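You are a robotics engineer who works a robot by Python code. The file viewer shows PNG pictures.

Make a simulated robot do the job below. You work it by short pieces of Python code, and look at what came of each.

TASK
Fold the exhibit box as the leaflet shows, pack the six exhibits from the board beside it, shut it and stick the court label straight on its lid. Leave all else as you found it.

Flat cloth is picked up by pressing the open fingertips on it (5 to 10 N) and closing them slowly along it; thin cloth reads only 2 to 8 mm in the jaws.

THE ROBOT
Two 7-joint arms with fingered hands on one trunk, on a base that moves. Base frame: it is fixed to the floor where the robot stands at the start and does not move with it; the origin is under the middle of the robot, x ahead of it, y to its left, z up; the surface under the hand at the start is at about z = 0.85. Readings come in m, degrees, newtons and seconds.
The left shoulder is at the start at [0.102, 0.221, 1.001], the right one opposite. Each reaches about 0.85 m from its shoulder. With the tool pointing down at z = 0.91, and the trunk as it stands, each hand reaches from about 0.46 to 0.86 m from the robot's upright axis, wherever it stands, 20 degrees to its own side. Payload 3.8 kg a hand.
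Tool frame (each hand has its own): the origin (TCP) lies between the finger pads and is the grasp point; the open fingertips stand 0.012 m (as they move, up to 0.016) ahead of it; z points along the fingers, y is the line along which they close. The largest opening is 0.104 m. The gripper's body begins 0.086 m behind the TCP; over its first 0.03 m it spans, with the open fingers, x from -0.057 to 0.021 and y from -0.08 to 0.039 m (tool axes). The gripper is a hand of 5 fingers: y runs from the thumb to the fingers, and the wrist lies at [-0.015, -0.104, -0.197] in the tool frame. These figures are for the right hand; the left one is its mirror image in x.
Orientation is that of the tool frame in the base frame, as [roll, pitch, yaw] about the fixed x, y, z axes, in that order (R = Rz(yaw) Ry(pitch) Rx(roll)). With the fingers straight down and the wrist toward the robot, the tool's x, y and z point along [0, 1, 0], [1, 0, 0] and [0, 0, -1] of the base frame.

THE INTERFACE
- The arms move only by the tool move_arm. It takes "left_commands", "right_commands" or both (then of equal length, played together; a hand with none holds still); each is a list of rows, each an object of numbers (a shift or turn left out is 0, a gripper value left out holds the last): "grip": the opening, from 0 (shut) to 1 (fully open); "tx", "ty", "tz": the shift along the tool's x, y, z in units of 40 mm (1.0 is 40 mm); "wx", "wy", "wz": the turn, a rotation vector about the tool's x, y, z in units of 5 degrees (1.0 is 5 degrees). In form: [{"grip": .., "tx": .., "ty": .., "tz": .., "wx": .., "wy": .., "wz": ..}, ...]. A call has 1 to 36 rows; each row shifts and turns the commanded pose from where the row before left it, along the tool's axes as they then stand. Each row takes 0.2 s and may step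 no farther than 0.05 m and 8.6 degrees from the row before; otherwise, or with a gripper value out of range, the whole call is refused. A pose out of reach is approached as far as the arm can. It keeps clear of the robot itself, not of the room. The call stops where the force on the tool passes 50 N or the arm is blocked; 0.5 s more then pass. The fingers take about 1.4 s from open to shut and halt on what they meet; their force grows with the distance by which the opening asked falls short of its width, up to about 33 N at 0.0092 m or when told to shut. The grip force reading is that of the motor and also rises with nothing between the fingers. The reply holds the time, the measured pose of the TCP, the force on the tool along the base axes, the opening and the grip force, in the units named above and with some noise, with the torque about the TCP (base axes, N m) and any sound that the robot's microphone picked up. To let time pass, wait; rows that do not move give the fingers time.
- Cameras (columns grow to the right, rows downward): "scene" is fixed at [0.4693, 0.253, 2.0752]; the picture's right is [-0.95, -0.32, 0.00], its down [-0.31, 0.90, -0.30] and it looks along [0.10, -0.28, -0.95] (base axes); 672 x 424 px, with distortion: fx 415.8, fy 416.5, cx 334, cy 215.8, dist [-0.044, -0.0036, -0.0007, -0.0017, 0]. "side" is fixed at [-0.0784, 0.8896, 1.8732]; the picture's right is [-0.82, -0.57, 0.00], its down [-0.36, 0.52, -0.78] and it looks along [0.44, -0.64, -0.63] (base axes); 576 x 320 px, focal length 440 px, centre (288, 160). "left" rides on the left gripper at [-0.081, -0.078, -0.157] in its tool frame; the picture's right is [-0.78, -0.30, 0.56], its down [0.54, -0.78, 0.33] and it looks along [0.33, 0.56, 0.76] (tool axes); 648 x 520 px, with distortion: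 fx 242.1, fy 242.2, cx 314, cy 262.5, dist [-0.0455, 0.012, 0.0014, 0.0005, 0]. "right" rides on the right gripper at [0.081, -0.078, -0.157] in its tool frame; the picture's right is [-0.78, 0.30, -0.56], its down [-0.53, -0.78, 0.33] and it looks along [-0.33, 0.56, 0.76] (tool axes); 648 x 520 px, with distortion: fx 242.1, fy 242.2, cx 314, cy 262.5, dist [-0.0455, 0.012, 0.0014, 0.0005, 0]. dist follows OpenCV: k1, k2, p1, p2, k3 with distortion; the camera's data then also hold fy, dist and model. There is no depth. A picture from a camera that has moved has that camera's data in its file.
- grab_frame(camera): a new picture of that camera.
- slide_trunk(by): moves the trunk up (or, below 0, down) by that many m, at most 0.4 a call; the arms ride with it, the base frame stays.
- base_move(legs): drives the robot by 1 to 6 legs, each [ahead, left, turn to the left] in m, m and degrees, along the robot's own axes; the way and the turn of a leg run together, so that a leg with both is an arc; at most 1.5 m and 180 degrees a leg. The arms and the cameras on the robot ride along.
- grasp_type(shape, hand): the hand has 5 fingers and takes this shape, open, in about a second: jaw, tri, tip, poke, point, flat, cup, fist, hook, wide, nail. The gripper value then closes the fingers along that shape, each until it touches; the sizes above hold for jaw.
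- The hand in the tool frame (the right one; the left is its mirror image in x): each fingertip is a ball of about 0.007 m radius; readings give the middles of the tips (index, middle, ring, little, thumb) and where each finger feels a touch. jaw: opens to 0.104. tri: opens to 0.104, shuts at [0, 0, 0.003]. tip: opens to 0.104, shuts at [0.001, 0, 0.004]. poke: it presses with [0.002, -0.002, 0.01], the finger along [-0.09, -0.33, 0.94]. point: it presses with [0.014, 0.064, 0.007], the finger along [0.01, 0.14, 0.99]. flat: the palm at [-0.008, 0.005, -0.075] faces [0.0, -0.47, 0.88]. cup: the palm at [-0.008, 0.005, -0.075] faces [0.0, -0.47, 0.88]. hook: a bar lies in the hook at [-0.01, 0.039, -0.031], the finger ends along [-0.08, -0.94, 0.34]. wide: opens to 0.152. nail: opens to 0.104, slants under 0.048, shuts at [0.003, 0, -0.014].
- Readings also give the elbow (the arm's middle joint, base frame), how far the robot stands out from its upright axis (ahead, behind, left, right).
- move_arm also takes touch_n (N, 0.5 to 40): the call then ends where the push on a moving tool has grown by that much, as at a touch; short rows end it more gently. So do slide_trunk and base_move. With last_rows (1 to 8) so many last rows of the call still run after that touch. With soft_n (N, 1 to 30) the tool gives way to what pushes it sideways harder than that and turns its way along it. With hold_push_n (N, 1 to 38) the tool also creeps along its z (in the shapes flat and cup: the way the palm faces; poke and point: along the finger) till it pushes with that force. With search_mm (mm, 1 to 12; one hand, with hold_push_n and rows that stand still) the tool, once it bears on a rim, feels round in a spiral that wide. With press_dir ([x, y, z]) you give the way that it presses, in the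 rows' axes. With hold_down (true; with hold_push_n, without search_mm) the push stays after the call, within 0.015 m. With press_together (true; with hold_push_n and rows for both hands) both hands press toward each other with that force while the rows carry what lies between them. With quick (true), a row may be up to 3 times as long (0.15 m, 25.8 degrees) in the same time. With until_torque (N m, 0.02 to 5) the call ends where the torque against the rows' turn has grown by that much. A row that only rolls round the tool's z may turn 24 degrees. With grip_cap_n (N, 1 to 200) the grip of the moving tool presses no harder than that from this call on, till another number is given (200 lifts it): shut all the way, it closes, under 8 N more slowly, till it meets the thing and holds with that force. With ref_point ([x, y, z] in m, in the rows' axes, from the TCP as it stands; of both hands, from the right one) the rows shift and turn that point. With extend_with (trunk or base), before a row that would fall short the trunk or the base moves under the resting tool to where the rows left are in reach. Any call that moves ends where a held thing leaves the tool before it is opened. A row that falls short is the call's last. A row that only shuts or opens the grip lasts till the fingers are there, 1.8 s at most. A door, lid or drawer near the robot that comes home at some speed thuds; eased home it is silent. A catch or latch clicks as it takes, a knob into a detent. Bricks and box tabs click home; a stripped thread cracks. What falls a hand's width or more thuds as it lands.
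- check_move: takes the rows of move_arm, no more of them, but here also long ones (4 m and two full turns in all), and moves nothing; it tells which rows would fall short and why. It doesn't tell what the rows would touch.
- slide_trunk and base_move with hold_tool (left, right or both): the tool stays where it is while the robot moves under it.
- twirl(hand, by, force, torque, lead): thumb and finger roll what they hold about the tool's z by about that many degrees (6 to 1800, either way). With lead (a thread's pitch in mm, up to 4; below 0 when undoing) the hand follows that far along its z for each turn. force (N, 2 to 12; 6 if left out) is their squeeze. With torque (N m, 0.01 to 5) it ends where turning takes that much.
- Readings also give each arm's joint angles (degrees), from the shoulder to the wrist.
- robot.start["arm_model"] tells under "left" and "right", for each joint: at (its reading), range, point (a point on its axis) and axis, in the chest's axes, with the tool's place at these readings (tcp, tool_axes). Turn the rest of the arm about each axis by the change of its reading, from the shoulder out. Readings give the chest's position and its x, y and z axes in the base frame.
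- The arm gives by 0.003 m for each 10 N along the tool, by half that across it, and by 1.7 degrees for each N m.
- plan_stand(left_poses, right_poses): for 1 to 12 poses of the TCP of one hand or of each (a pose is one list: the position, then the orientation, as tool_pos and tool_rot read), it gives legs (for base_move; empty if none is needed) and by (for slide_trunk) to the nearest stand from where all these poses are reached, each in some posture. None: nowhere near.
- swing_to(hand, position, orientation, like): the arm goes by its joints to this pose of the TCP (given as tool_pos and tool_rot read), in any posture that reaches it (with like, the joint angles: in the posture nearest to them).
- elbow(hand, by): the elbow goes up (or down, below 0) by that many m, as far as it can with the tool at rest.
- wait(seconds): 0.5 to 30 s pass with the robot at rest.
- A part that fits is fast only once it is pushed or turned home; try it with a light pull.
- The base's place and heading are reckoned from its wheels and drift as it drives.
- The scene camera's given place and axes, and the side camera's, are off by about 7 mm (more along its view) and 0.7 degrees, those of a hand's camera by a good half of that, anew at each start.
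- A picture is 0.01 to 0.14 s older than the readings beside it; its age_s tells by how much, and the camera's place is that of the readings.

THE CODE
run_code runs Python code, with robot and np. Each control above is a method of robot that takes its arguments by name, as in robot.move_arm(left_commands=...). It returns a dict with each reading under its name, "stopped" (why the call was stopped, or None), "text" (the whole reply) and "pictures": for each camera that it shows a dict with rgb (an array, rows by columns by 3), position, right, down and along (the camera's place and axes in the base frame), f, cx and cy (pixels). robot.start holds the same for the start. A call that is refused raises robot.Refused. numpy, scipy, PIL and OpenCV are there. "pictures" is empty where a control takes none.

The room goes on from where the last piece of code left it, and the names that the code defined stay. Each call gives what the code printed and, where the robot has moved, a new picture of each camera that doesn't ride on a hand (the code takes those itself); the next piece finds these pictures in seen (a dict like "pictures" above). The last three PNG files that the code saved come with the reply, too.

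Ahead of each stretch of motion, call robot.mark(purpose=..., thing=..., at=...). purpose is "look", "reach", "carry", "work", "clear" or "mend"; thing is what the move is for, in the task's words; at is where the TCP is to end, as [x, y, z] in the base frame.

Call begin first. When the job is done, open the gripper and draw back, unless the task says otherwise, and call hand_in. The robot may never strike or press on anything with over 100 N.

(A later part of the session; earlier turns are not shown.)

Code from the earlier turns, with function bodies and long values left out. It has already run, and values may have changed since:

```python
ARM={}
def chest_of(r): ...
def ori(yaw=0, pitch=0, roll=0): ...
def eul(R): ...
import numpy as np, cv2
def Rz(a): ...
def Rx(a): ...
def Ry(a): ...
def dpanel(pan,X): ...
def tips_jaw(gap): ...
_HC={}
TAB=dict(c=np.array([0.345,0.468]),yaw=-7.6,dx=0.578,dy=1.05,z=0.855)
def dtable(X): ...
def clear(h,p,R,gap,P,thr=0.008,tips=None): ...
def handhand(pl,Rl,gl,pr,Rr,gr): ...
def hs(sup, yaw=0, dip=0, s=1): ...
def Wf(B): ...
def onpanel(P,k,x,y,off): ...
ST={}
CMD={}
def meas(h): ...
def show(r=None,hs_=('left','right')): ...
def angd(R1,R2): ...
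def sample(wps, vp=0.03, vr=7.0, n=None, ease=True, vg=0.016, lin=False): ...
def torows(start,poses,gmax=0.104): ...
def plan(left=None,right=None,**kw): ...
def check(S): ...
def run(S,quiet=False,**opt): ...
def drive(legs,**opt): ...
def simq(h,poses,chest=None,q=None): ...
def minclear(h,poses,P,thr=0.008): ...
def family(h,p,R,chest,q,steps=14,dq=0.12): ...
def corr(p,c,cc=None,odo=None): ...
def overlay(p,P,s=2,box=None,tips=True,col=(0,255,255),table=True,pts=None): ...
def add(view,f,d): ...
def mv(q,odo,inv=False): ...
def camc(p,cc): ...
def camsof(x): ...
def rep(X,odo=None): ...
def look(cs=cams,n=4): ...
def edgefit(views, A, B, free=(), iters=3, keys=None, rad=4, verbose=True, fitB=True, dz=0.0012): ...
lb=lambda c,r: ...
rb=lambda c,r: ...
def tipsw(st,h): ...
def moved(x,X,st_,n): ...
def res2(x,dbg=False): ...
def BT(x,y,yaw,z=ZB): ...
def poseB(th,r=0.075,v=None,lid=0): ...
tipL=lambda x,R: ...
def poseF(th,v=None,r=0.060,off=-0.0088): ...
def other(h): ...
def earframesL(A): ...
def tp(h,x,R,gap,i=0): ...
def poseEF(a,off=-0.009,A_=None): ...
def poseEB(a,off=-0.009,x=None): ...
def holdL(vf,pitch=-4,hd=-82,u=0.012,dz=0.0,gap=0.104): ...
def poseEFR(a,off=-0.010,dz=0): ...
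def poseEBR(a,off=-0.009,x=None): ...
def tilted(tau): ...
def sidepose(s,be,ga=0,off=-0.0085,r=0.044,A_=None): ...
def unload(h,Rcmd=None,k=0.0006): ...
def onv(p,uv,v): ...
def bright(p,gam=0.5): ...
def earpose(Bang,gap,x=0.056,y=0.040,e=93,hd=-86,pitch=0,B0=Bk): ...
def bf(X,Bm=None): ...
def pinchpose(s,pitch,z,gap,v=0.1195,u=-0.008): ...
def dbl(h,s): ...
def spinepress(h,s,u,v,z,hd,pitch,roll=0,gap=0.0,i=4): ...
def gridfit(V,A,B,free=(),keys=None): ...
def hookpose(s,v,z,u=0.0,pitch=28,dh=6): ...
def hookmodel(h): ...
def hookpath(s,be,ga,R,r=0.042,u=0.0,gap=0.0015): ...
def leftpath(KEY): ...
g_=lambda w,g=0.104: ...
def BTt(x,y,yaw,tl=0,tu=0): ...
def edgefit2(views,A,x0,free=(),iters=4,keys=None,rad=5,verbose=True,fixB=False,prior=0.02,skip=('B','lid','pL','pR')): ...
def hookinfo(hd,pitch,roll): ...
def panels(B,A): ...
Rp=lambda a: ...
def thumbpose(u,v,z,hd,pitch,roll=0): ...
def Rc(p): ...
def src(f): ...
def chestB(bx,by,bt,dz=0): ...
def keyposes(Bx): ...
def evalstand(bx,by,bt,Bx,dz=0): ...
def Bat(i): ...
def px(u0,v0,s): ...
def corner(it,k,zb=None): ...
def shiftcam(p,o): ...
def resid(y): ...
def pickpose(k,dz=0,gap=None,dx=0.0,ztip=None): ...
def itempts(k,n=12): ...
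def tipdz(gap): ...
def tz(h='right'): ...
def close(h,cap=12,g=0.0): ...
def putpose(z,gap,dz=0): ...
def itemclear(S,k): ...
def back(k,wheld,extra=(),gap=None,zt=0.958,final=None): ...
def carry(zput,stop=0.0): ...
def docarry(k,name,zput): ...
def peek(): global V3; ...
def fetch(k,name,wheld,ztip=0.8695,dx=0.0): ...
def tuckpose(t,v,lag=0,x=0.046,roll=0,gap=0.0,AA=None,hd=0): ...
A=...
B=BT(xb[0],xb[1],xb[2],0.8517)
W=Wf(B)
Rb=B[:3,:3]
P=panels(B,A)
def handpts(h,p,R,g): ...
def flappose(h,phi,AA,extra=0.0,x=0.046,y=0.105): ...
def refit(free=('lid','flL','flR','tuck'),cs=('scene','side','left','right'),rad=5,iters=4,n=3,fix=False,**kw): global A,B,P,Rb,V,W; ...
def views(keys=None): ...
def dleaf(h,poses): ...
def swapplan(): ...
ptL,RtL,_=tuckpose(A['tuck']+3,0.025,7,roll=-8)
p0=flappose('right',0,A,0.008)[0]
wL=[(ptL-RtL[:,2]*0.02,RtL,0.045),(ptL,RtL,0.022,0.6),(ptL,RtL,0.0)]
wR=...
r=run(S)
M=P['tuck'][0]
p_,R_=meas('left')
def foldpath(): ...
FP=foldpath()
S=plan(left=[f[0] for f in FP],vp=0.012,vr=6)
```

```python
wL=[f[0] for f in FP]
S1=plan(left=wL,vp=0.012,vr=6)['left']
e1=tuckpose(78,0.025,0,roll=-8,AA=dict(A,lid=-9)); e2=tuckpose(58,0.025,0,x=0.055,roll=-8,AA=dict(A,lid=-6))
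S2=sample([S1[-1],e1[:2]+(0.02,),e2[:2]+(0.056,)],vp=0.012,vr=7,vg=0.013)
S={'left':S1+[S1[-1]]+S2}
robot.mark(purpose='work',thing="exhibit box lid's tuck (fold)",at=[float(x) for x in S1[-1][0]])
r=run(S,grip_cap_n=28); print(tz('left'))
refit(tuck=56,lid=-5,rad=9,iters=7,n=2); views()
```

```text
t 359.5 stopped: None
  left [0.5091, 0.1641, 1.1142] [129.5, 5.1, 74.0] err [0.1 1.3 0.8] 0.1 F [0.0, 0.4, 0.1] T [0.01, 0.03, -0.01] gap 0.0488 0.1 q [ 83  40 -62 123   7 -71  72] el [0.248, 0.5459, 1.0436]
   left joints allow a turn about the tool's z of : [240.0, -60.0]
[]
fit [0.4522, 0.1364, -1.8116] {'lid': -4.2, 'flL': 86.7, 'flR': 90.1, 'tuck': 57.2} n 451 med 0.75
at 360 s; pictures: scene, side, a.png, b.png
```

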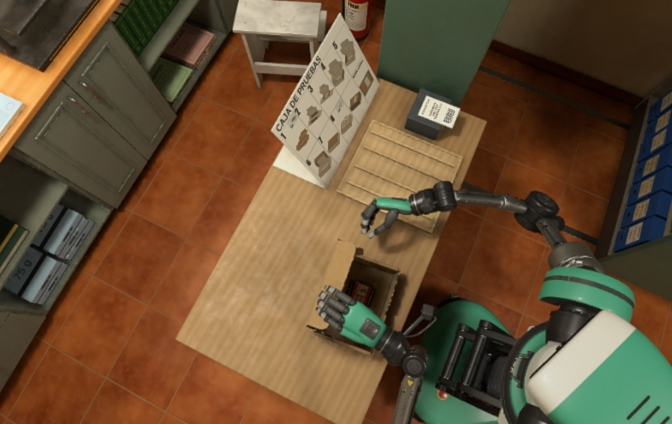

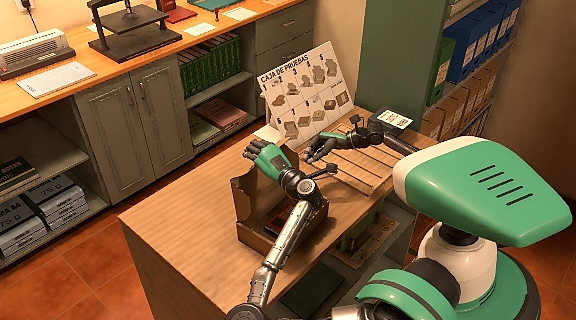

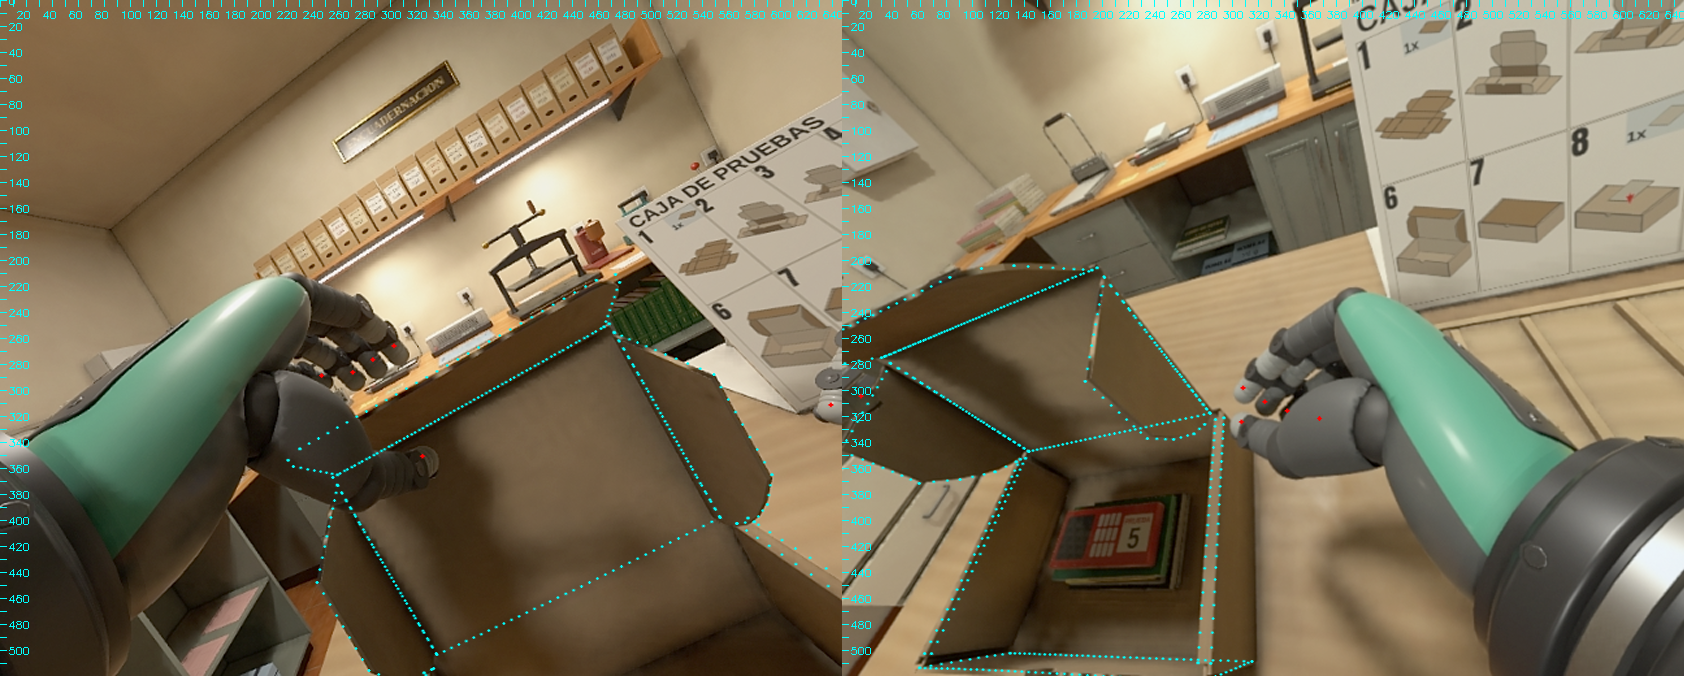

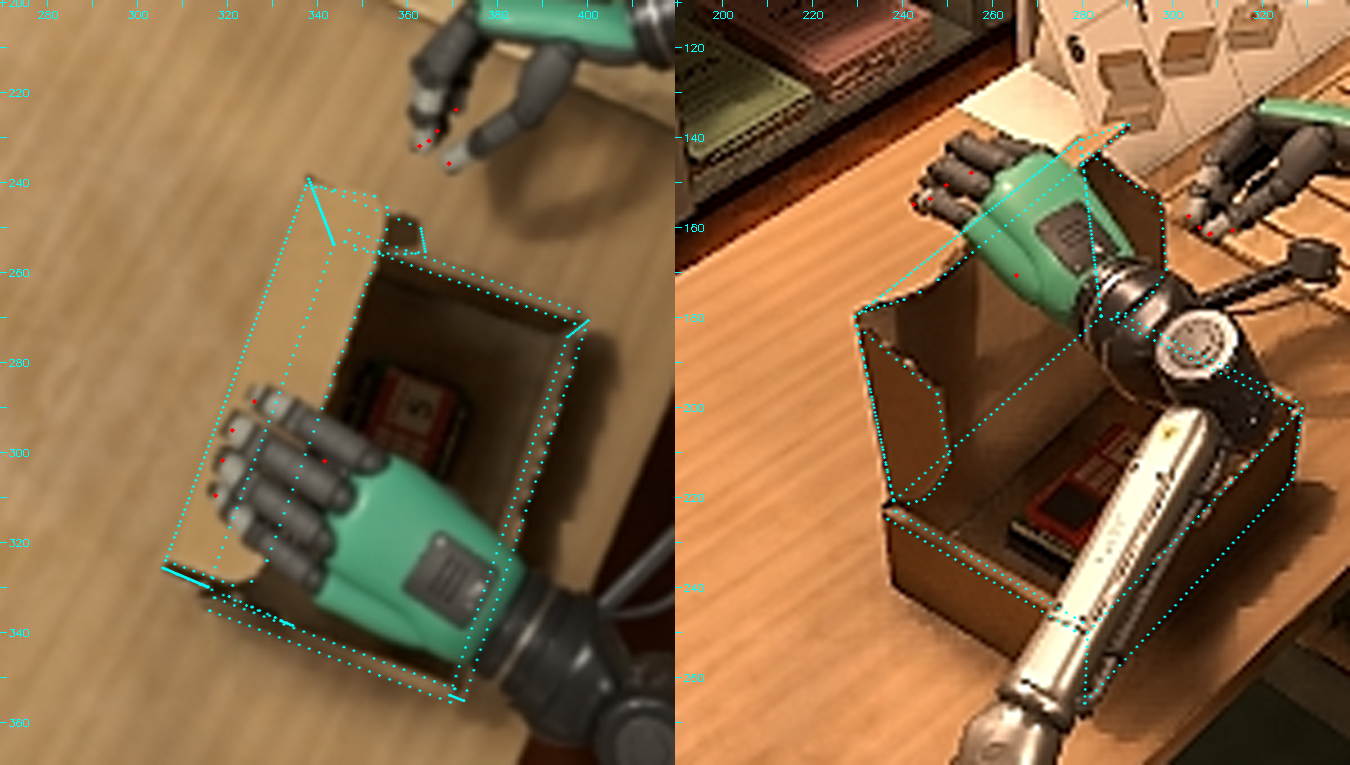

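```python
def AAof(al,t,Bw=None):
    Bw=np.interp(al,[50,96],[89.5,A['B']]) if Bw is None else Bw
    return dict(A,B=Bw,lid=180-al-Bw,tuck=t)
TF=lambda gap:np.array([0,0.0075+gap/2,0.0035]); TT=lambda gap:np.array([0,-0.008-gap/2,0.003])
VL=-0.005
def lidpose(al,pitch,gap=0.104,yf=0.128,off=0.0,t=57):
    Q=panels(B,AAof(al,t)); Xf=onpanel(Q,'lid',yf,VL,-0.0085-off); R=Rb@ori(0,pitch)
    return (Xf-R@TF(gap),R,gap)
def straddle(al,t,yf=0.128,xt=0.042,offt=0.0):
    Q=panels(B,AAof(al,t)); Xf=onpanel(Q,'lid',yf,VL,-0.0085); Xt=onpanel(Q,'tuck',xt,VL,-0.009-offt)
    d=Rb.T@(Xf-Xt); pitch=np.degrees(np.arctan2(d[2],d[0])); gap=np.linalg.norm(d)-0.0155; R=Rb@ori(0,pitch)
    return (Xf-R@TF(gap),R,gap)
def backstop(off,v=-0.098,z=0.05,yaw=-10,dip=35):
    R=Rb@hs(0,yaw,dip,-1); Q=panels(B,AAof(30,90))
    for u in np.arange(0.14,0.08,-0.0005):
        X,r_,n_=handpts('right',W(u,v,z),R,0.004)
        if min((dpanel(Q[k],X)-r_).min() for k in('B','sR','pR'))<0.0005: break
    return (W(u+off,v,z),R,0.004)
bs=backstop(0.003); print(bf(bs[0]),clear('right',*bs,P,0.02))
seqA=[(96,12,0.008),(90,10,0),(78,6,0),(66,3,0),(54,2,0),(46,2,0)]
for al,pi_,off in seqA:
    ps=lidpose(al,pi_,off=off); print(al,np.round(bf(ps[0]),3),clear('left',*ps,panels(B,AAof(al,57)),0.012),simq('left',[ps])[0][:2],handhand(*ps,*bs))
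for al,t in [(40,57),(36,68),(33,80),(30,92),(28,101),(24,101),(20,100)]:
    ps=straddle(al,t); Q=panels(B,AAof(al,t))
    print(al,t,np.round(bf(ps[0]),3),round(ps[2],4),np.round(eul(Rb.T@ps[1])),'tip',np.round(bf(onpanel(Q,'tuck',0.066,0,0)),3),clear('left',*ps,Q,0.004),simq('left',[ps])[0][:2])
```

```text
[ 0.105 -0.098  0.05 ] [(1.8, 'B', 'thumb'), (1.8, 'eBR', 'thumb'), (3.4, 'sR', 'thumb'), (5.1, 'B', 'thumb_tip'), (6.7, 'pR', 'thumb'), (8.2, 'lid', 'thumb'), (8.5, 'flR', 'thumb'), (9.8, 'iR', 'thumb'), (16.8, 'table', 'little_tip'), (18.2, 'eBR', 'thumb_tip'), (19.1, 'iR', 'thumb_tip'), (19.9, 'table', 'little')]
96 [ 0.053 -0.005  0.191] [(-8.9, 'tuck', 'index'), (-6.7, 'lid', 'index'), (-5.7, 'lid', 'middle'), (-5.7, 'tuck', 'middle'), (-5.2, 'lid', 'ring'), (-5.2, 'tuck', 'ring'), (-4.7, 'lid', 'little'), (-4.7, 'tuck', 'little'), (-0.8, 'lid', 'little_tip'), (-0.1, 'tuck', 'little_tip'), (3.1, 'tuck', 'palm'), (7.9, 'lid', 'index_tip'), (7.9, 'lid', 'ring_tip'), (8.2, 'lid', 'middle_tip')] (array([ 93,  19, -63,  97,  36, -99,  64]), np.float64(0.0)) (144.7, 'cam', 'cam')
90 [ 0.031 -0.005  0.195] [(-9.3, 'tuck', 'index'), (-8.7, 'lid', 'middle'), (-8.4, 'tuck', 'ring'), (-7.8, 'lid', 'index'), (-7.6, 'lid', 'ring'), (-6.6, 'tuck', 'middle'), (-5.9, 'lid', 'little_tip'), (-5.8, 'tuck', 'little'), (-4.9, 'tuck', 'little_tip'), (-4.3, 'lid', 'little'), (-0.1, 'lid', 'index_tip'), (0.1, 'lid', 'middle_tip'), (0.4, 'lid', 'ring_tip')] (array([  93,   19,  -62,   99,   38, -103,   66]), np.float64(0.0)) (154.4, 'index_tip', 'index')
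78 [ 0.003 -0.005  0.198] [(-5.4, 'lid', 'index'), (-5.4, 'tuck', 'index'), (-2.4, 'lid', 'middle'), (-2.4, 'tuck', 'middle'), (-1.9, 'lid', 'ring'), (-1.9, 'tuck', 'ring'), (-0.0, 'lid', 'middle_tip'), (0.1, 'lid', 'index_tip'), (0.3, 'lid', 'little'), (0.3, 'tuck', 'little'), (0.4, 'lid', 'little_tip'), (0.5, 'tuck', 'little_tip'), (1.4, 'lid', 'ring_tip')] (array([  93,   18,  -60,  102,   42, -108,   67]), np.float64(0.0)) (154.1, 'index', 'cam')
66 [-0.023 -0.005  0.195] [(-0.1, 'lid', 'middle_tip'), (0.2, 'lid', 'index_tip'), (0.4, 'lid', 'index'), (0.8, 'tuck', 'index'), (1.1, 'lid', 'middle'), (2.2, 'lid', 'ring_tip'), (3.0, 'lid', 'ring'), (3.6, 'tuck', 'middle'), (4.8, 'tuck', 'ring'), (6.2, 'lid', 'little_tip'), (6.4, 'tuck', 'little_tip'), (6.9, 'lid', 'little'), (6.9, 'tuck', 'little')] (array([  92,   18,  -59,  105,   45, -112,   69]), np.float64(0.1)) (153.9, 'index', 'cam')
54 [-0.048 -0.005  0.184] [(-0.2, 'lid', 'middle_tip'), (0.4, 'lid', 'index_tip'), (2.3, 'lid', 'index'), (2.7, 'lid', 'middle'), (2.9, 'lid', 'ring_tip'), (5.4, 'lid', 'ring'), (6.2, 'tuck', 'index'), (8.7, 'tuck', 'middle'), (9.2, 'tuck', 'ring'), (11.0, 'lid', 'little_tip'), (11.4, 'tuck', 'little_tip')] (array([  92,   19,  -61,  109,   48, -113,   74]), np.float64(0.0)) (156.9, 'index', 'cam')
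46 [-0.062 -0.005  0.173] [(-0.2, 'lid', 'middle_tip'), (0.5, 'lid', 'index_tip'), (3.2, 'lid', 'ring_tip'), (3.4, 'lid', 'index'), (3.7, 'lid', 'middle'), (6.7, 'lid', 'ring'), (8.9, 'tuck', 'index'), (10.9, 'tuck', 'middle'), (11.8, 'tuck', 'ring')] (array([  92,   20,  -63,  113,   49, -113,   77]), np.float64(0.0)) (160.5, 'index', 'cam')
40 57 [-0.045 -0.005  0.169] 0.0514 [-176.    0.   90.] tip [-0.099  0.     0.152] [(-2.7, 'lid', 'middle_tip'), (-2.3, 'lid', 'index_tip'), (-1.4, 'tuck', 'thumb_tip'), (1.2, 'lid', 'ring_tip')] (array([  91,   18,  -59,  105,   51, -113,   72]), np.float64(0.0))
36 68 [-0.051 -0.005  0.156] 0.0497 [173.   0.  90.] tip [-0.099  0.     0.128] [(-2.3, 'lid', 'middle_tip'), (-2.0, 'lid', 'index_tip'), (-1.3, 'tuck', 'thumb_tip'), (1.3, 'lid', 'ring_tip'), (3.9, 'lid', 'index'), (4.0, 'lid', 'middle')] (array([  86,   20,  -62,  115,   38, -113,   74]), np.float64(0.1))
33 80 [-0.053 -0.005  0.145] 0.0473 [163.   0.  90.] tip [-0.092  0.     0.109] [(-2.1, 'lid', 'middle_tip'), (-1.8, 'lid', 'index_tip'), (-1.2, 'tuck', 'thumb_tip'), (1.2, 'lid', 'ring_tip'), (3.5, 'lid', 'index'), (3.7, 'lid', 'middle')] (array([  83,   22,  -66,  122,   25, -112,   76]), np.float64(0.0))
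30 92 [-0.054 -0.005  0.134] 0.0443 [152.   0.  90.] tip [-0.082  0.     0.092] [(-1.7, 'lid', 'middle_tip'), (-1.5, 'lid', 'index_tip'), (-1.2, 'tuck', 'thumb_tip'), (1.2, 'lid', 'ring_tip'), (3.1, 'lid', 'index'), (3.4, 'lid', 'middle')] (array([  79,   23,  -72,  127,    9, -110,   78]), np.float64(0.0))
28 101 [-0.054 -0.005  0.128] 0.0416 [144.   0.  90.] tip [-0.073  0.     0.082] [(-1.2, 'lid', 'middle_tip'), (-1.1, 'lid', 'index_tip'), (-1.0, 'tuck', 'thumb_tip'), (1.4, 'lid', 'ring_tip'), (3.0, 'lid', 'index'), (3.4, 'lid', 'middle')] (array([  76,   24,  -77,  129,   -3, -109,   79]), np.float64(0.0))
24 101 [-0.057 -0.005  0.118] 0.0416 [140.   0.  90.] tip [-0.074  0.     0.072] [(-1.2, 'lid', 'middle_tip'), (-1.1, 'lid', 'index_tip'), (-1.0, 'tuck', 'thumb_tip'), (1.4, 'lid', 'ring_tip'), (3.0, 'lid', 'index'), (3.4, 'lid', 'middle')] (array([  74,   24,  -80,  130,  -11, -108,   79]), np.float64(0.0))
20 100 [-0.06  -0.005  0.109] 0.0419 [136.   0.  90.] tip [-0.074  0.     0.061] [(-1.4, 'lid', 'middle_tip'), (-1.2, 'lid', 'index_tip'), (-1.1, 'tuck', 'thumb_tip'), (1.3, 'lid', 'ring_tip'), (2.9, 'lid', 'index'), (3.3, 'lid', 'middle')] (array([  72,   25,  -83,  130,  -18, -107,   80]), np.float64(0.0))
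at 360 s; pictures: none, as the robot has not moved
```

```python
import geo
_tj=tips_jaw
def tips_jaw(gap):
    f=gap/0.104
    o=np.array([[0.006,0.059,0.003],[-0.011,0.059,0.004],[-0.028,0.06,0],[-0.043,0.057,-0.019],[0,-0.06,0.002]])
    s=np.array([[0.006,0.007,0.004],[-0.011,0.007,0.004],[-0.027,0.008,0],[-0.042,0.01,-0.012],[0,-0.008,0.003]])
    return s+(o-s)*f+[0,0,0.0003*np.sin(np.pi*f)]
_HC.clear()
ROLL=-6
def lidpose(al,pitch,gap=0.104,yf=0.130,off=0.0,t=57):
    Q=panels(B,AAof(al,t)); R=Rb@ori(0,pitch)@Ry(ROLL)
    for o in np.arange(0.03,-0.005,-0.00025):
        Xf=onpanel(Q,'lid',yf,VL,-0.0085-o); p=Xf-R@TF(gap); X,r_,n_=handpts('left',p,R,gap); f=np.array(['thumb' not in k and k not in('palm','wrist','cam') for k in n_])
        if (dpanel(Q['lid'],X)-r_)[f].min()<0.0005: break
    return (p-Q['lid'][0][:3,2]*off,R,gap)
def straddle(al,t,yf=0.130,xt=0.042,offt=0.0):
    Q=panels(B,AAof(al,t)); Xf=onpanel(Q,'lid',yf,VL,-0.0095); Xt=onpanel(Q,'tuck',xt,VL,-0.009-offt)
    d=Rb.T@(Xf-Xt); pitch=np.degrees(np.arctan2(d[2],d[0])); gap=np.linalg.norm(d)-0.0155; R=Rb@ori(0,pitch)@Ry(ROLL)
    return (Xf-R@TF(gap),R,gap)
ch=chest_of(ST)
def bestm(h,ps):
    fam=family(h,ps[0],ps[1],ch,np.radians(ST[h+'_joint angles'])); mg=[np.degrees(np.minimum(q-ARM[h]['lim'][:,0],ARM[h]['lim'][:,1]-q).min()) for q,e in fam]; i=int(np.argmax(mg)); return round(mg[i]),np.round(np.degrees(fam[i][0])).astype(int)
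seqA=[(96,14,0.006),(90,12,0),(78,10,0),(66,8,0),(54,7,0),(42,7,0),(34,7,0)]
for al,pi_,off in seqA:
    ps=lidpose(al,pi_,off=off); print(al,np.round(bf(ps[0]),3),clear('left',*ps,panels(B,AAof(al,57)),0.008),simq('left',[ps])[0][:2],bestm('left',ps))
for al,t in [(30,57),(30,70),(29.5,82),(29,93),(28,102),(24,102),(20,101)]:
    ps=straddle(al,t); Q=panels(B,AAof(al,t))
    print(al,t,np.round(bf(ps[0]),3),round(ps[2],4),np.round(eul(Rb.T@ps[1])),'tip',np.round(bf(onpanel(Q,'tuck',0.066,0,0)),3),clear('left',*ps,Q,0.003),simq('left',[ps])[0][:2],bestm('left',ps)[0])
```

```text
96 [ 0.071 -0.005  0.189] [(2.3, 'tuck', 'palm'), (4.6, 'lid', 'index'), (4.6, 'tuck', 'index'), (5.7, 'tuck', 'little'), (7.3, 'lid', 'little'), (7.6, 'tuck', 'thumb'), (7.9, 'tuck', 'ring')] (array([ 90,  22, -61,  97,  35, -92,  66]), np.float64(0.0)) (44, array([ 126,   26, -103,   97,   62,  -69,   85]))
90 [ 0.046 -0.005  0.195] [(0.3, 'lid', 'index'), (0.3, 'tuck', 'index'), (3.2, 'lid', 'ring'), (3.2, 'tuck', 'ring'), (3.3, 'lid', 'little'), (3.3, 'tuck', 'little'), (3.5, 'lid', 'middle'), (3.5, 'tuck', 'middle')] (array([ 91,  22, -60, 101,  38, -96,  67]), np.float64(0.0)) (42, array([ 127,   27, -101,  101,   65,  -73,   86]))
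78 [ 0.01  -0.005  0.198] [(0.4, 'lid', 'index'), (0.4, 'tuck', 'index'), (2.9, 'lid', 'ring'), (2.9, 'tuck', 'ring'), (3.2, 'lid', 'middle'), (3.2, 'tuck', 'middle'), (3.7, 'lid', 'little'), (3.7, 'tuck', 'little'), (5.9, 'lid', 'little_tip'), (6.5, 'tuck', 'little_tip'), (7.2, 'lid', 'middle_tip'), (7.3, 'lid', 'index_tip')] (array([  90,   22,  -59,  106,   40, -102,   70]), np.float64(0.0)) (38, array([127,  29, -98, 106,  67, -77,  88]))
66 [-0.023 -0.005  0.192] [(0.5, 'lid', 'index'), (0.5, 'tuck', 'index'), (0.8, 'lid', 'middle_tip'), (1.4, 'lid', 'middle'), (1.6, 'lid', 'index_tip'), (2.4, 'lid', 'ring_tip'), (2.5, 'lid', 'ring'), (2.5, 'tuck', 'middle'), (2.8, 'tuck', 'ring'), (3.8, 'lid', 'little'), (3.8, 'tuck', 'little'), (4.3, 'lid', 'little_tip'), (4.9, 'tuck', 'little_tip')] (array([  89,   22,  -58,  112,   41, -106,   73]), np.float64(0.0)) (32, array([126,  30, -96, 112,  68, -81,  91]))
54 [-0.048 -0.005  0.181] [(0.3, 'lid', 'middle_tip'), (1.6, 'lid', 'index_tip'), (2.2, 'lid', 'ring_tip'), (2.5, 'lid', 'middle'), (2.9, 'lid', 'index'), (4.0, 'lid', 'ring'), (5.3, 'tuck', 'index'), (7.1, 'tuck', 'middle'), (7.4, 'tuck', 'ring'), (8.0, 'lid', 'little_tip')] (array([  87,   22,  -58,  116,   42, -109,   76]), np.float64(0.0)) (28, array([121,  31, -91, 116,  66, -86,  93]))
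42 [-0.069 -0.005  0.164] [(0.3, 'lid', 'middle_tip'), (2.1, 'lid', 'index_tip'), (2.5, 'lid', 'ring_tip'), (4.0, 'lid', 'middle'), (4.9, 'lid', 'index'), (5.8, 'lid', 'ring')] (array([  84,   23,  -59,  121,   40, -111,   79]), np.float64(0.0)) (23, array([115,  31, -87, 121,  62, -91,  95]))
34 [-0.082 -0.005  0.151] [(0.4, 'lid', 'middle_tip'), (2.5, 'lid', 'index_tip'), (2.7, 'lid', 'ring_tip'), (5.1, 'lid', 'middle'), (6.3, 'lid', 'index'), (7.0, 'lid', 'ring')] (array([  82,   23,  -60,  124,   39, -112,   80]), np.float64(0.0)) (20, array([114,  32, -87, 124,  60, -92,  98]))
30 57 [-0.061 -0.005  0.147] 0.0503 [173.   6.  89.] tip [-0.11  0.    0.12] [(-0.4, 'lid', 'middle_tip'), (1.1, 'tuck', 'thumb_tip'), (1.4, 'lid', 'index_tip'), (2.0, 'lid', 'ring_tip')] (array([  82,   24,  -60,  120,   38, -109,   78]), np.float64(0.0)) 24
30 70 [-0.059 -0.005  0.142] 0.0486 [164.   6.  88.] tip [-0.102  0.     0.108] [(-0.2, 'lid', 'middle_tip'), (1.1, 'tuck', 'thumb_tip'), (1.4, 'lid', 'index_tip'), (2.1, 'lid', 'ring_tip')] (array([  80,   25,  -64,  125,   27, -107,   79]), np.float64(0.0)) 19
29.5 82 [-0.058 -0.005  0.137] 0.0464 [156.   5.  88.] tip [-0.092  0.     0.096] [(-0.1, 'lid', 'middle_tip'), (1.1, 'tuck', 'thumb_tip'), (1.3, 'lid', 'index_tip'), (2.1, 'lid', 'ring_tip')] (array([  78,   26,  -68,  129,   16, -106,   80]), np.float64(0.0)) 15
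29 93 [-0.056 -0.005  0.133] 0.0439 [148.   5.  87.] tip [-0.082  0.     0.088] [(0.1, 'lid', 'middle_tip'), (1.0, 'tuck', 'thumb_tip'), (1.2, 'lid', 'index_tip'), (2.1, 'lid', 'ring_tip')] (array([  76,   28,  -72,  132,    4, -104,   81]), np.float64(0.0)) 12
28 102 [-0.054 -0.005  0.128] 0.0414 [141.   5.  86.] tip [-0.072  0.     0.082] [(0.3, 'lid', 'middle_tip'), (1.0, 'tuck', 'thumb_tip'), (1.1, 'lid', 'index_tip'), (2.1, 'lid', 'ring_tip')] (array([  73,   28,  -77,  133,   -8, -102,   81]), np.float64(0.0)) 11
24 102 [-0.058 -0.005  0.119] 0.0414 [137.   4.  86.] tip [-0.072  0.     0.071] [(0.3, 'lid', 'middle_tip'), (1.0, 'tuck', 'thumb_tip'), (1.1, 'lid', 'index_tip'), (2.1, 'lid', 'ring_tip')] (array([  71,   29,  -80,  133,  -15, -101,   82]), np.float64(0.0)) 11
20 101 [-0.061 -0.005  0.109] 0.0417 [133.   4.  86.] tip [-0.073 -0.     0.061] [(0.3, 'lid', 'middle_tip'), (1.0, 'tuck', 'thumb_tip'), (1.1, 'lid', 'index_tip'), (2.1, 'lid', 'ring_tip')] (array([  69,   29,  -83,  133,  -22, -100,   83]), np.float64(0.0)) 11
at 360 s; pictures: none, as the robot has not moved
```

```python
p,R,g=CMD['left']
a0=lidpose(96,14,yf=0.137,off=0.007)
mid=(W(0.058,0.008,0.238),Rb@ori(-3,30)@Ry(-7),0.104)
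wL=[mid,a0]
bs=backstop(0.008)
wR=[(W(0.125,-0.155,0.10),Rb@hs(0,-3,34,-1),0.004),(bs[0]+Rb@[0.01,-0.012,0.006],bs[1],0.004),bs]
S=plan(left=wL,right=wR,vp=0.018,vg=0.014)
print(minclear('left',S['left'],P,0.008)); print(minclear('right',S['right'],P,0.008)); print(min(handhand(*a,*b) for a,b in zip(S['left'],S['right'])))
check(S); print(simq('right',S['right'])[-1],dleaf('right',S['right']))
```

```text
[(5.7, 11, 'lid', 'index'), (5.7, 11, 'tuck', 'index')]
[(6.1, 11, 'B', 'thumb'), (6.1, 11, 'eBR', 'thumb'), (8.0, 11, 'sR', 'thumb')]
(153.7, 'index_tip', 'index')
check 12 rows: every row is in reach
left fingertips at the last pose, as now bent (base frame): [[0.554, 0.123, 1.053], [0.555, 0.141, 1.051], [0.556, 0.156, 1.053], [0.556, 0.172, 1.064], [0.487, 0.131, 1.036]]
right fingertips at the last pose, as now bent (base frame): [[0.565, 0.045, 0.904], [0.566, 0.035, 0.89], [0.569, 0.023, 0.879], [0.573, 0.005, 0.874], [0.547, 0.038, 0.899]]
(array([ 60,  25, -29,  65,  88, -62,  12]), np.float64(0.1), np.float64(0.0), array([ 0.16, -0.17,  0.95])) 0.10703673631527683
at 360 s; pictures: scene, side
```

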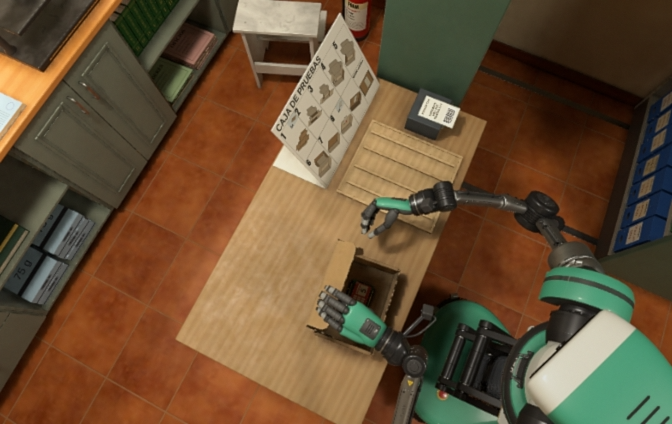

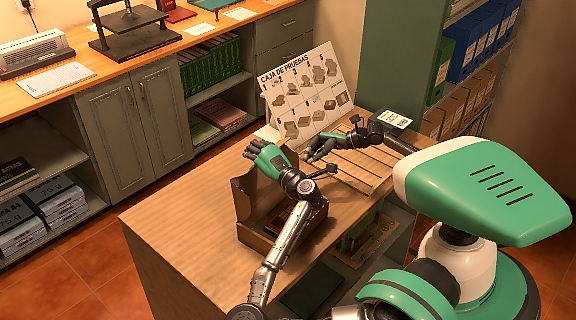

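```python
wA=[lidpose(90,12,yf=0.134),lidpose(78,10),lidpose(68,8),lidpose(60,7.5)]
SA=sample([S['left'][-1]]+wA,vp=0.016)
S2={'left':S['left']+SA,'right':S['right']+[S['right'][-1]]*len(SA)}
robot.mark(purpose='work',thing='exhibit box lid (shut)',at=[float(x) for x in wA[-1][0]])
r=run(S2,grip_cap_n=200); print(tz('left'))
refit(lid=180-60-89,B=89,tuck=57,rad=7,iters=6,n=2); views()
```

```text
t 364.2 stopped: None
  left [0.4168, 0.1338, 1.0391] [172.4, 5.9, 87.4] err [0.4 0.9 0.4] 0.1 F [1.6, 0.2, 1.0] T [0.0, -0.04, 0.01] gap 0.0978 0.1 q [  90   24  -60  114   44 -107   76] el [0.283, 0.4652, 1.0721]
  right [0.5567, 0.0379, 0.9011] [-179.7, -54.9, 97.8] err [-1.8  2.9 -0.6] 0.2 F [0.4, 0.5, -0.9] T [0.01, -0.01, -0.03] gap 0.0029 0.1 q [ 60  24 -28  66  86 -63  13] el [0.1533, -0.1671, 0.945]
   left_touch : [[-0.0067, 0.0428, -0.0179], None, None, None, None]
   left joints allow a turn about the tool's z of : [220.0, -110.0]
   right joints allow a turn about the tool's z of : [90.0, -40.0]
[[0.4566, 0.1277, 1.0631], None, None, None, None]
fit [0.4505, 0.134, 0.3418] {'lid': 28.9, 'flL': 88.4, 'flR': 87.0, 'tuck': 66.7} n 296 med 1.0
at 365 s; pictures: scene, side, a.png, b.png
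```

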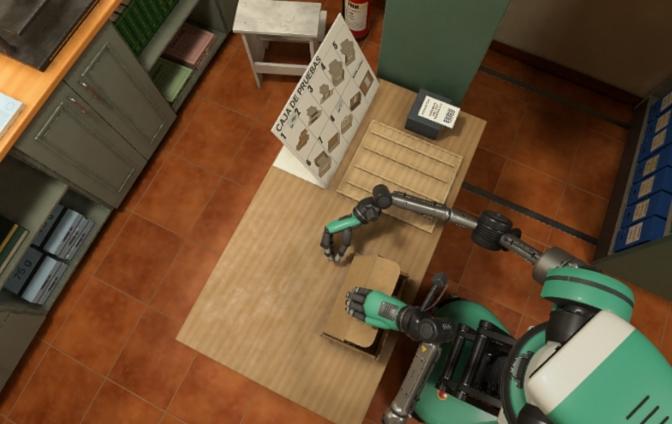

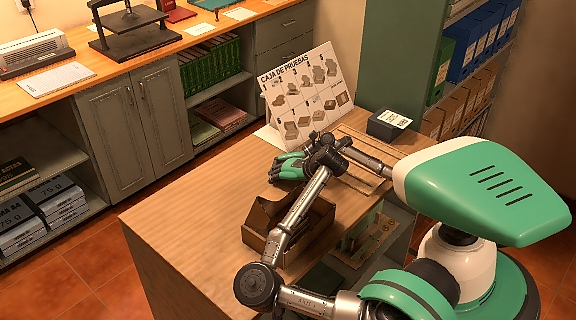

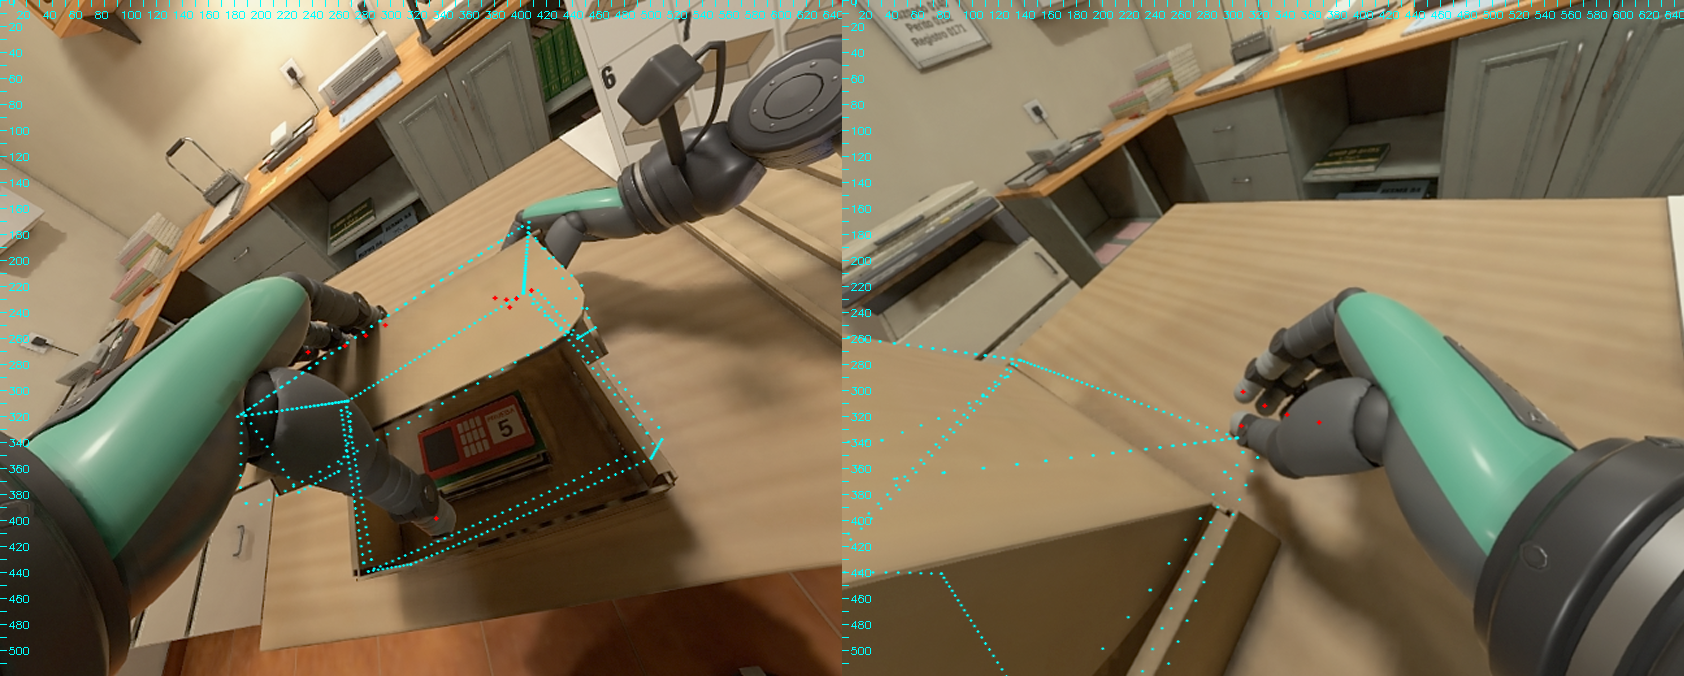

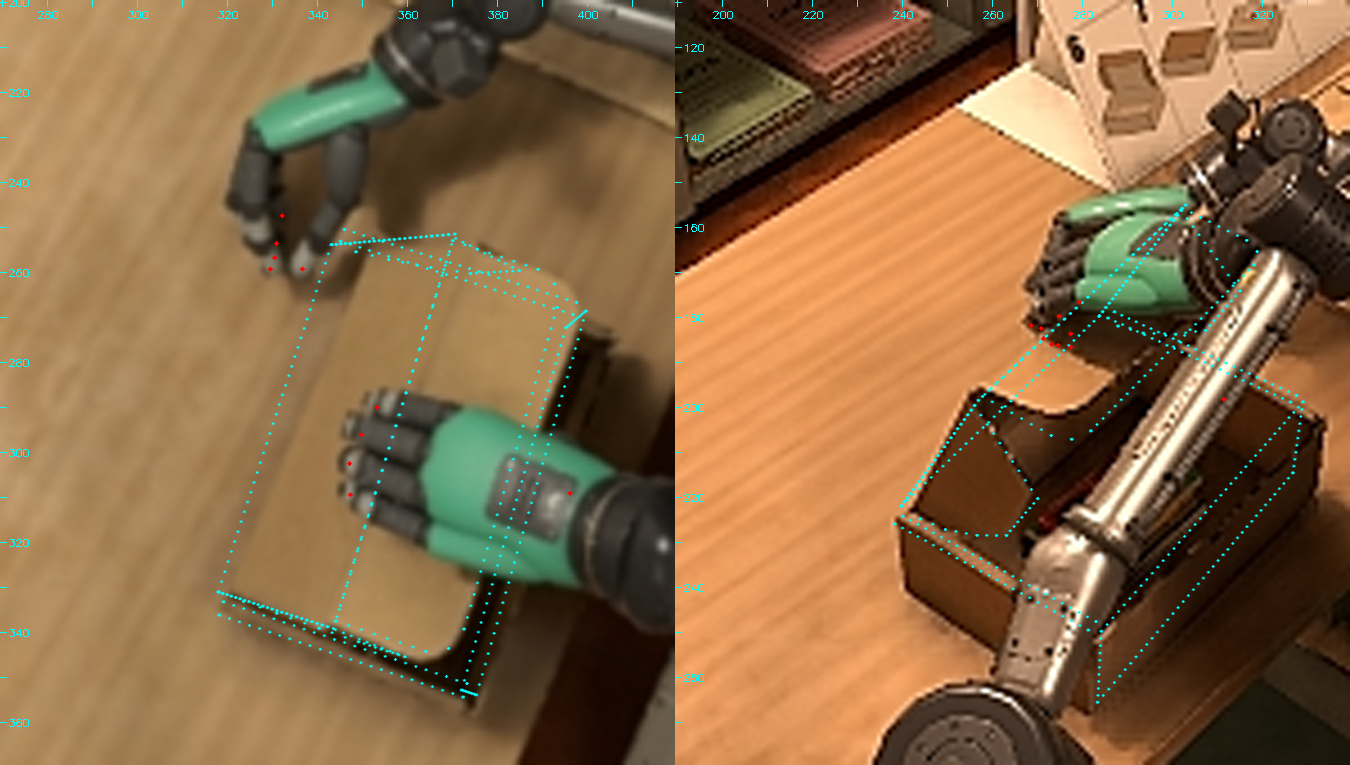

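```python
def setB(x,y,yaw):
    global B,W,Rb,P
    B=BT(x,y,yaw,0.8517); W=Wf(B); Rb=B[:3,:3]; P=panels(B,A)
setB(0.434,0.138,-7)
refit(lid=24,B=89,tuck=57,flL=86,flR=90,rad=8,iters=7,n=2); refit(free=('lid','flL','flR','tuck','F'),rad=4,iters=4,n=2); views()
print(dtable(np.array([W(-0.08,0.12,0),W(-0.08,-0.12,0)])),(np.array([W(-0.08,0.12,0),W(-0.08,-0.12,0)])-np.r_[TAB['c'],0])@Rz(TAB['yaw']))
```

```text
fit [0.4311, 0.1365, -4.8694] {'lid': 26.2, 'flL': 92.1, 'flR': 90.0, 'tuck': 49.7} n 360 med 0.74
fit [0.4317, 0.1366, -5.0852] {'lid': 26.6, 'flL': 92.2, 'flR': 89.7, 'tuck': 48.4, 'F': 86.3} n 345 med 0.54
[0.0014 0.0014] [[ 0.03717593 -0.20793289  0.8517    ]
 [ 0.04731785 -0.44771851  0.8517    ]]
at 368 s; pictures: a.png, b.png
```

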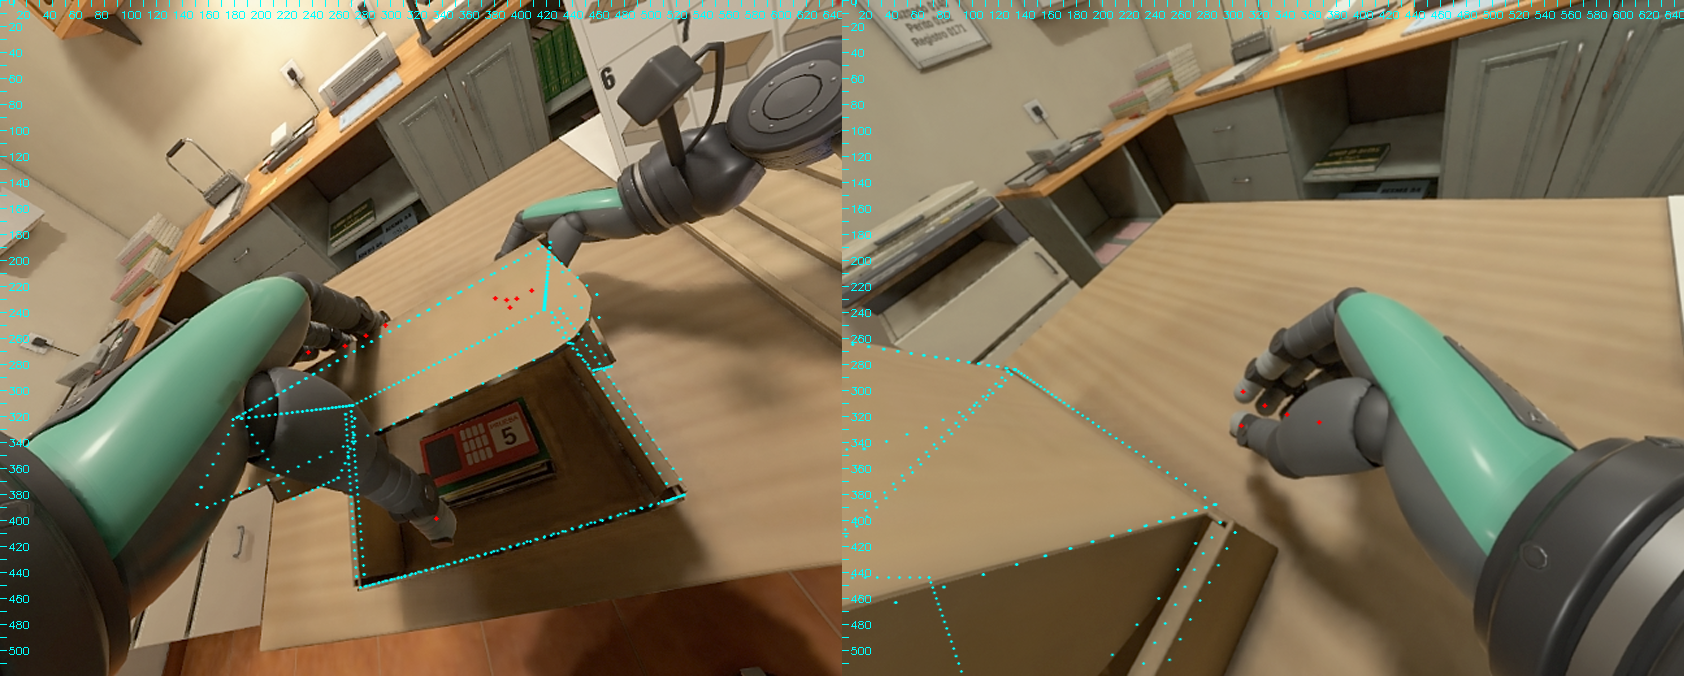

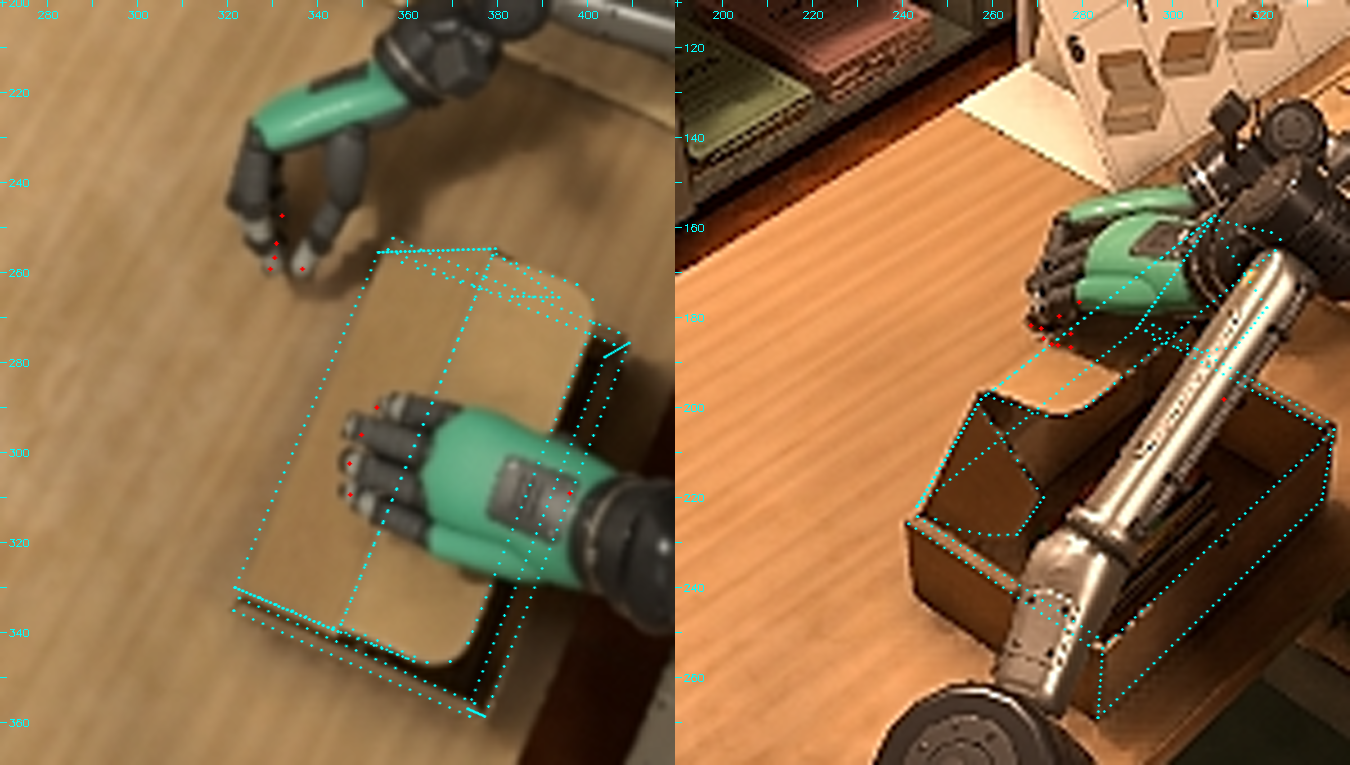

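```python
A['B']=89.0
def AAof(al,t,Bw=89.3): return dict(A,B=Bw,lid=180-al-Bw,tuck=t)
setB(B[0,3]-0.004,B[1,3],-5.6)
wA=[lidpose(56,9,t=50),lidpose(45,9,t=50),lidpose(35,9,t=50)]
bs=backstop(0.004)
S=plan(left=wA,right=[bs],vp=0.008)
c=check(S)
if 'every row' in c['text']:
    robot.mark(purpose='work',thing='exhibit box lid (shut)',at=[float(x) for x in wA[-1][0]])
    r=run(S,touch_n=5); print(tz('left'))
    refit(lid=180-37-89,B=89,tuck=50,flL=90,flR=90,free=('lid','tuck'),rad=7,iters=6,n=1); views()
```

```text
check 12 rows: every row is in reach
left fingertips at the last pose, as now bent (base frame): [[0.398, 0.129, 1.006], [0.408, 0.145, 1.006], [0.411, 0.162, 1.008], [0.407, 0.179, 1.026], [0.287, 0.146, 0.992]]
right fingertips at the last pose, as now bent (base frame): [[0.53, 0.038, 0.904], [0.531, 0.028, 0.89], [0.533, 0.016, 0.879], [0.535, -0.003, 0.873], [0.512, 0.033, 0.9]]
t 371.9 stopped: stopped in row 12 (left hand): the force on the tool changed by as much as was asked; the commanded pose now lies on the row's line, as far along as the tool got
  left [0.3514, 0.1405, 1.0078] [170.5, 5.8, 83.4] err [0. 0. 0.] 0.0 F [1.1, -0.8, 1.1] T [0.0, -0.08, 0.03] gap 0.0971 0.0 q [  92   30  -68  129   46 -105   86] el [0.2764, 0.4946, 1.073]
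  right [0.5224, 0.031, 0.901] [-179.5, -54.8, 94.4] err [0. 0. 0.] 0.0 F [-0.6, -0.5, 0.2] T [-0.01, -0.02, -0.02] gap 0.0029 0.1 q [ 52  32 -28  81  85 -59  21] el [0.1126, -0.1981, 0.93]
   left_touch : [[-0.0059, 0.0519, 0.0067], [0.0116, 0.0537, 0.0084], None, None, None]
   left joints allow a turn about the tool's z of : [250.0, -120.0]
   right joints allow a turn about the tool's z of : [110.0, -70.0]
   stopped in row 12 (left hand) : the force on the tool changed by as much as was asked; the commanded pose now lies on the row's line, as far along as the tool got
[[0.4027, 0.1289, 1.0103], [0.4067, 0.1458, 1.0072], None, None, None]
fit [0.4288, 0.133, -2.4844] {'lid': 61.6, 'tuck': 18.8} n 225 med 1.33
at 372 s; pictures: scene, side, a.png, b.png
```

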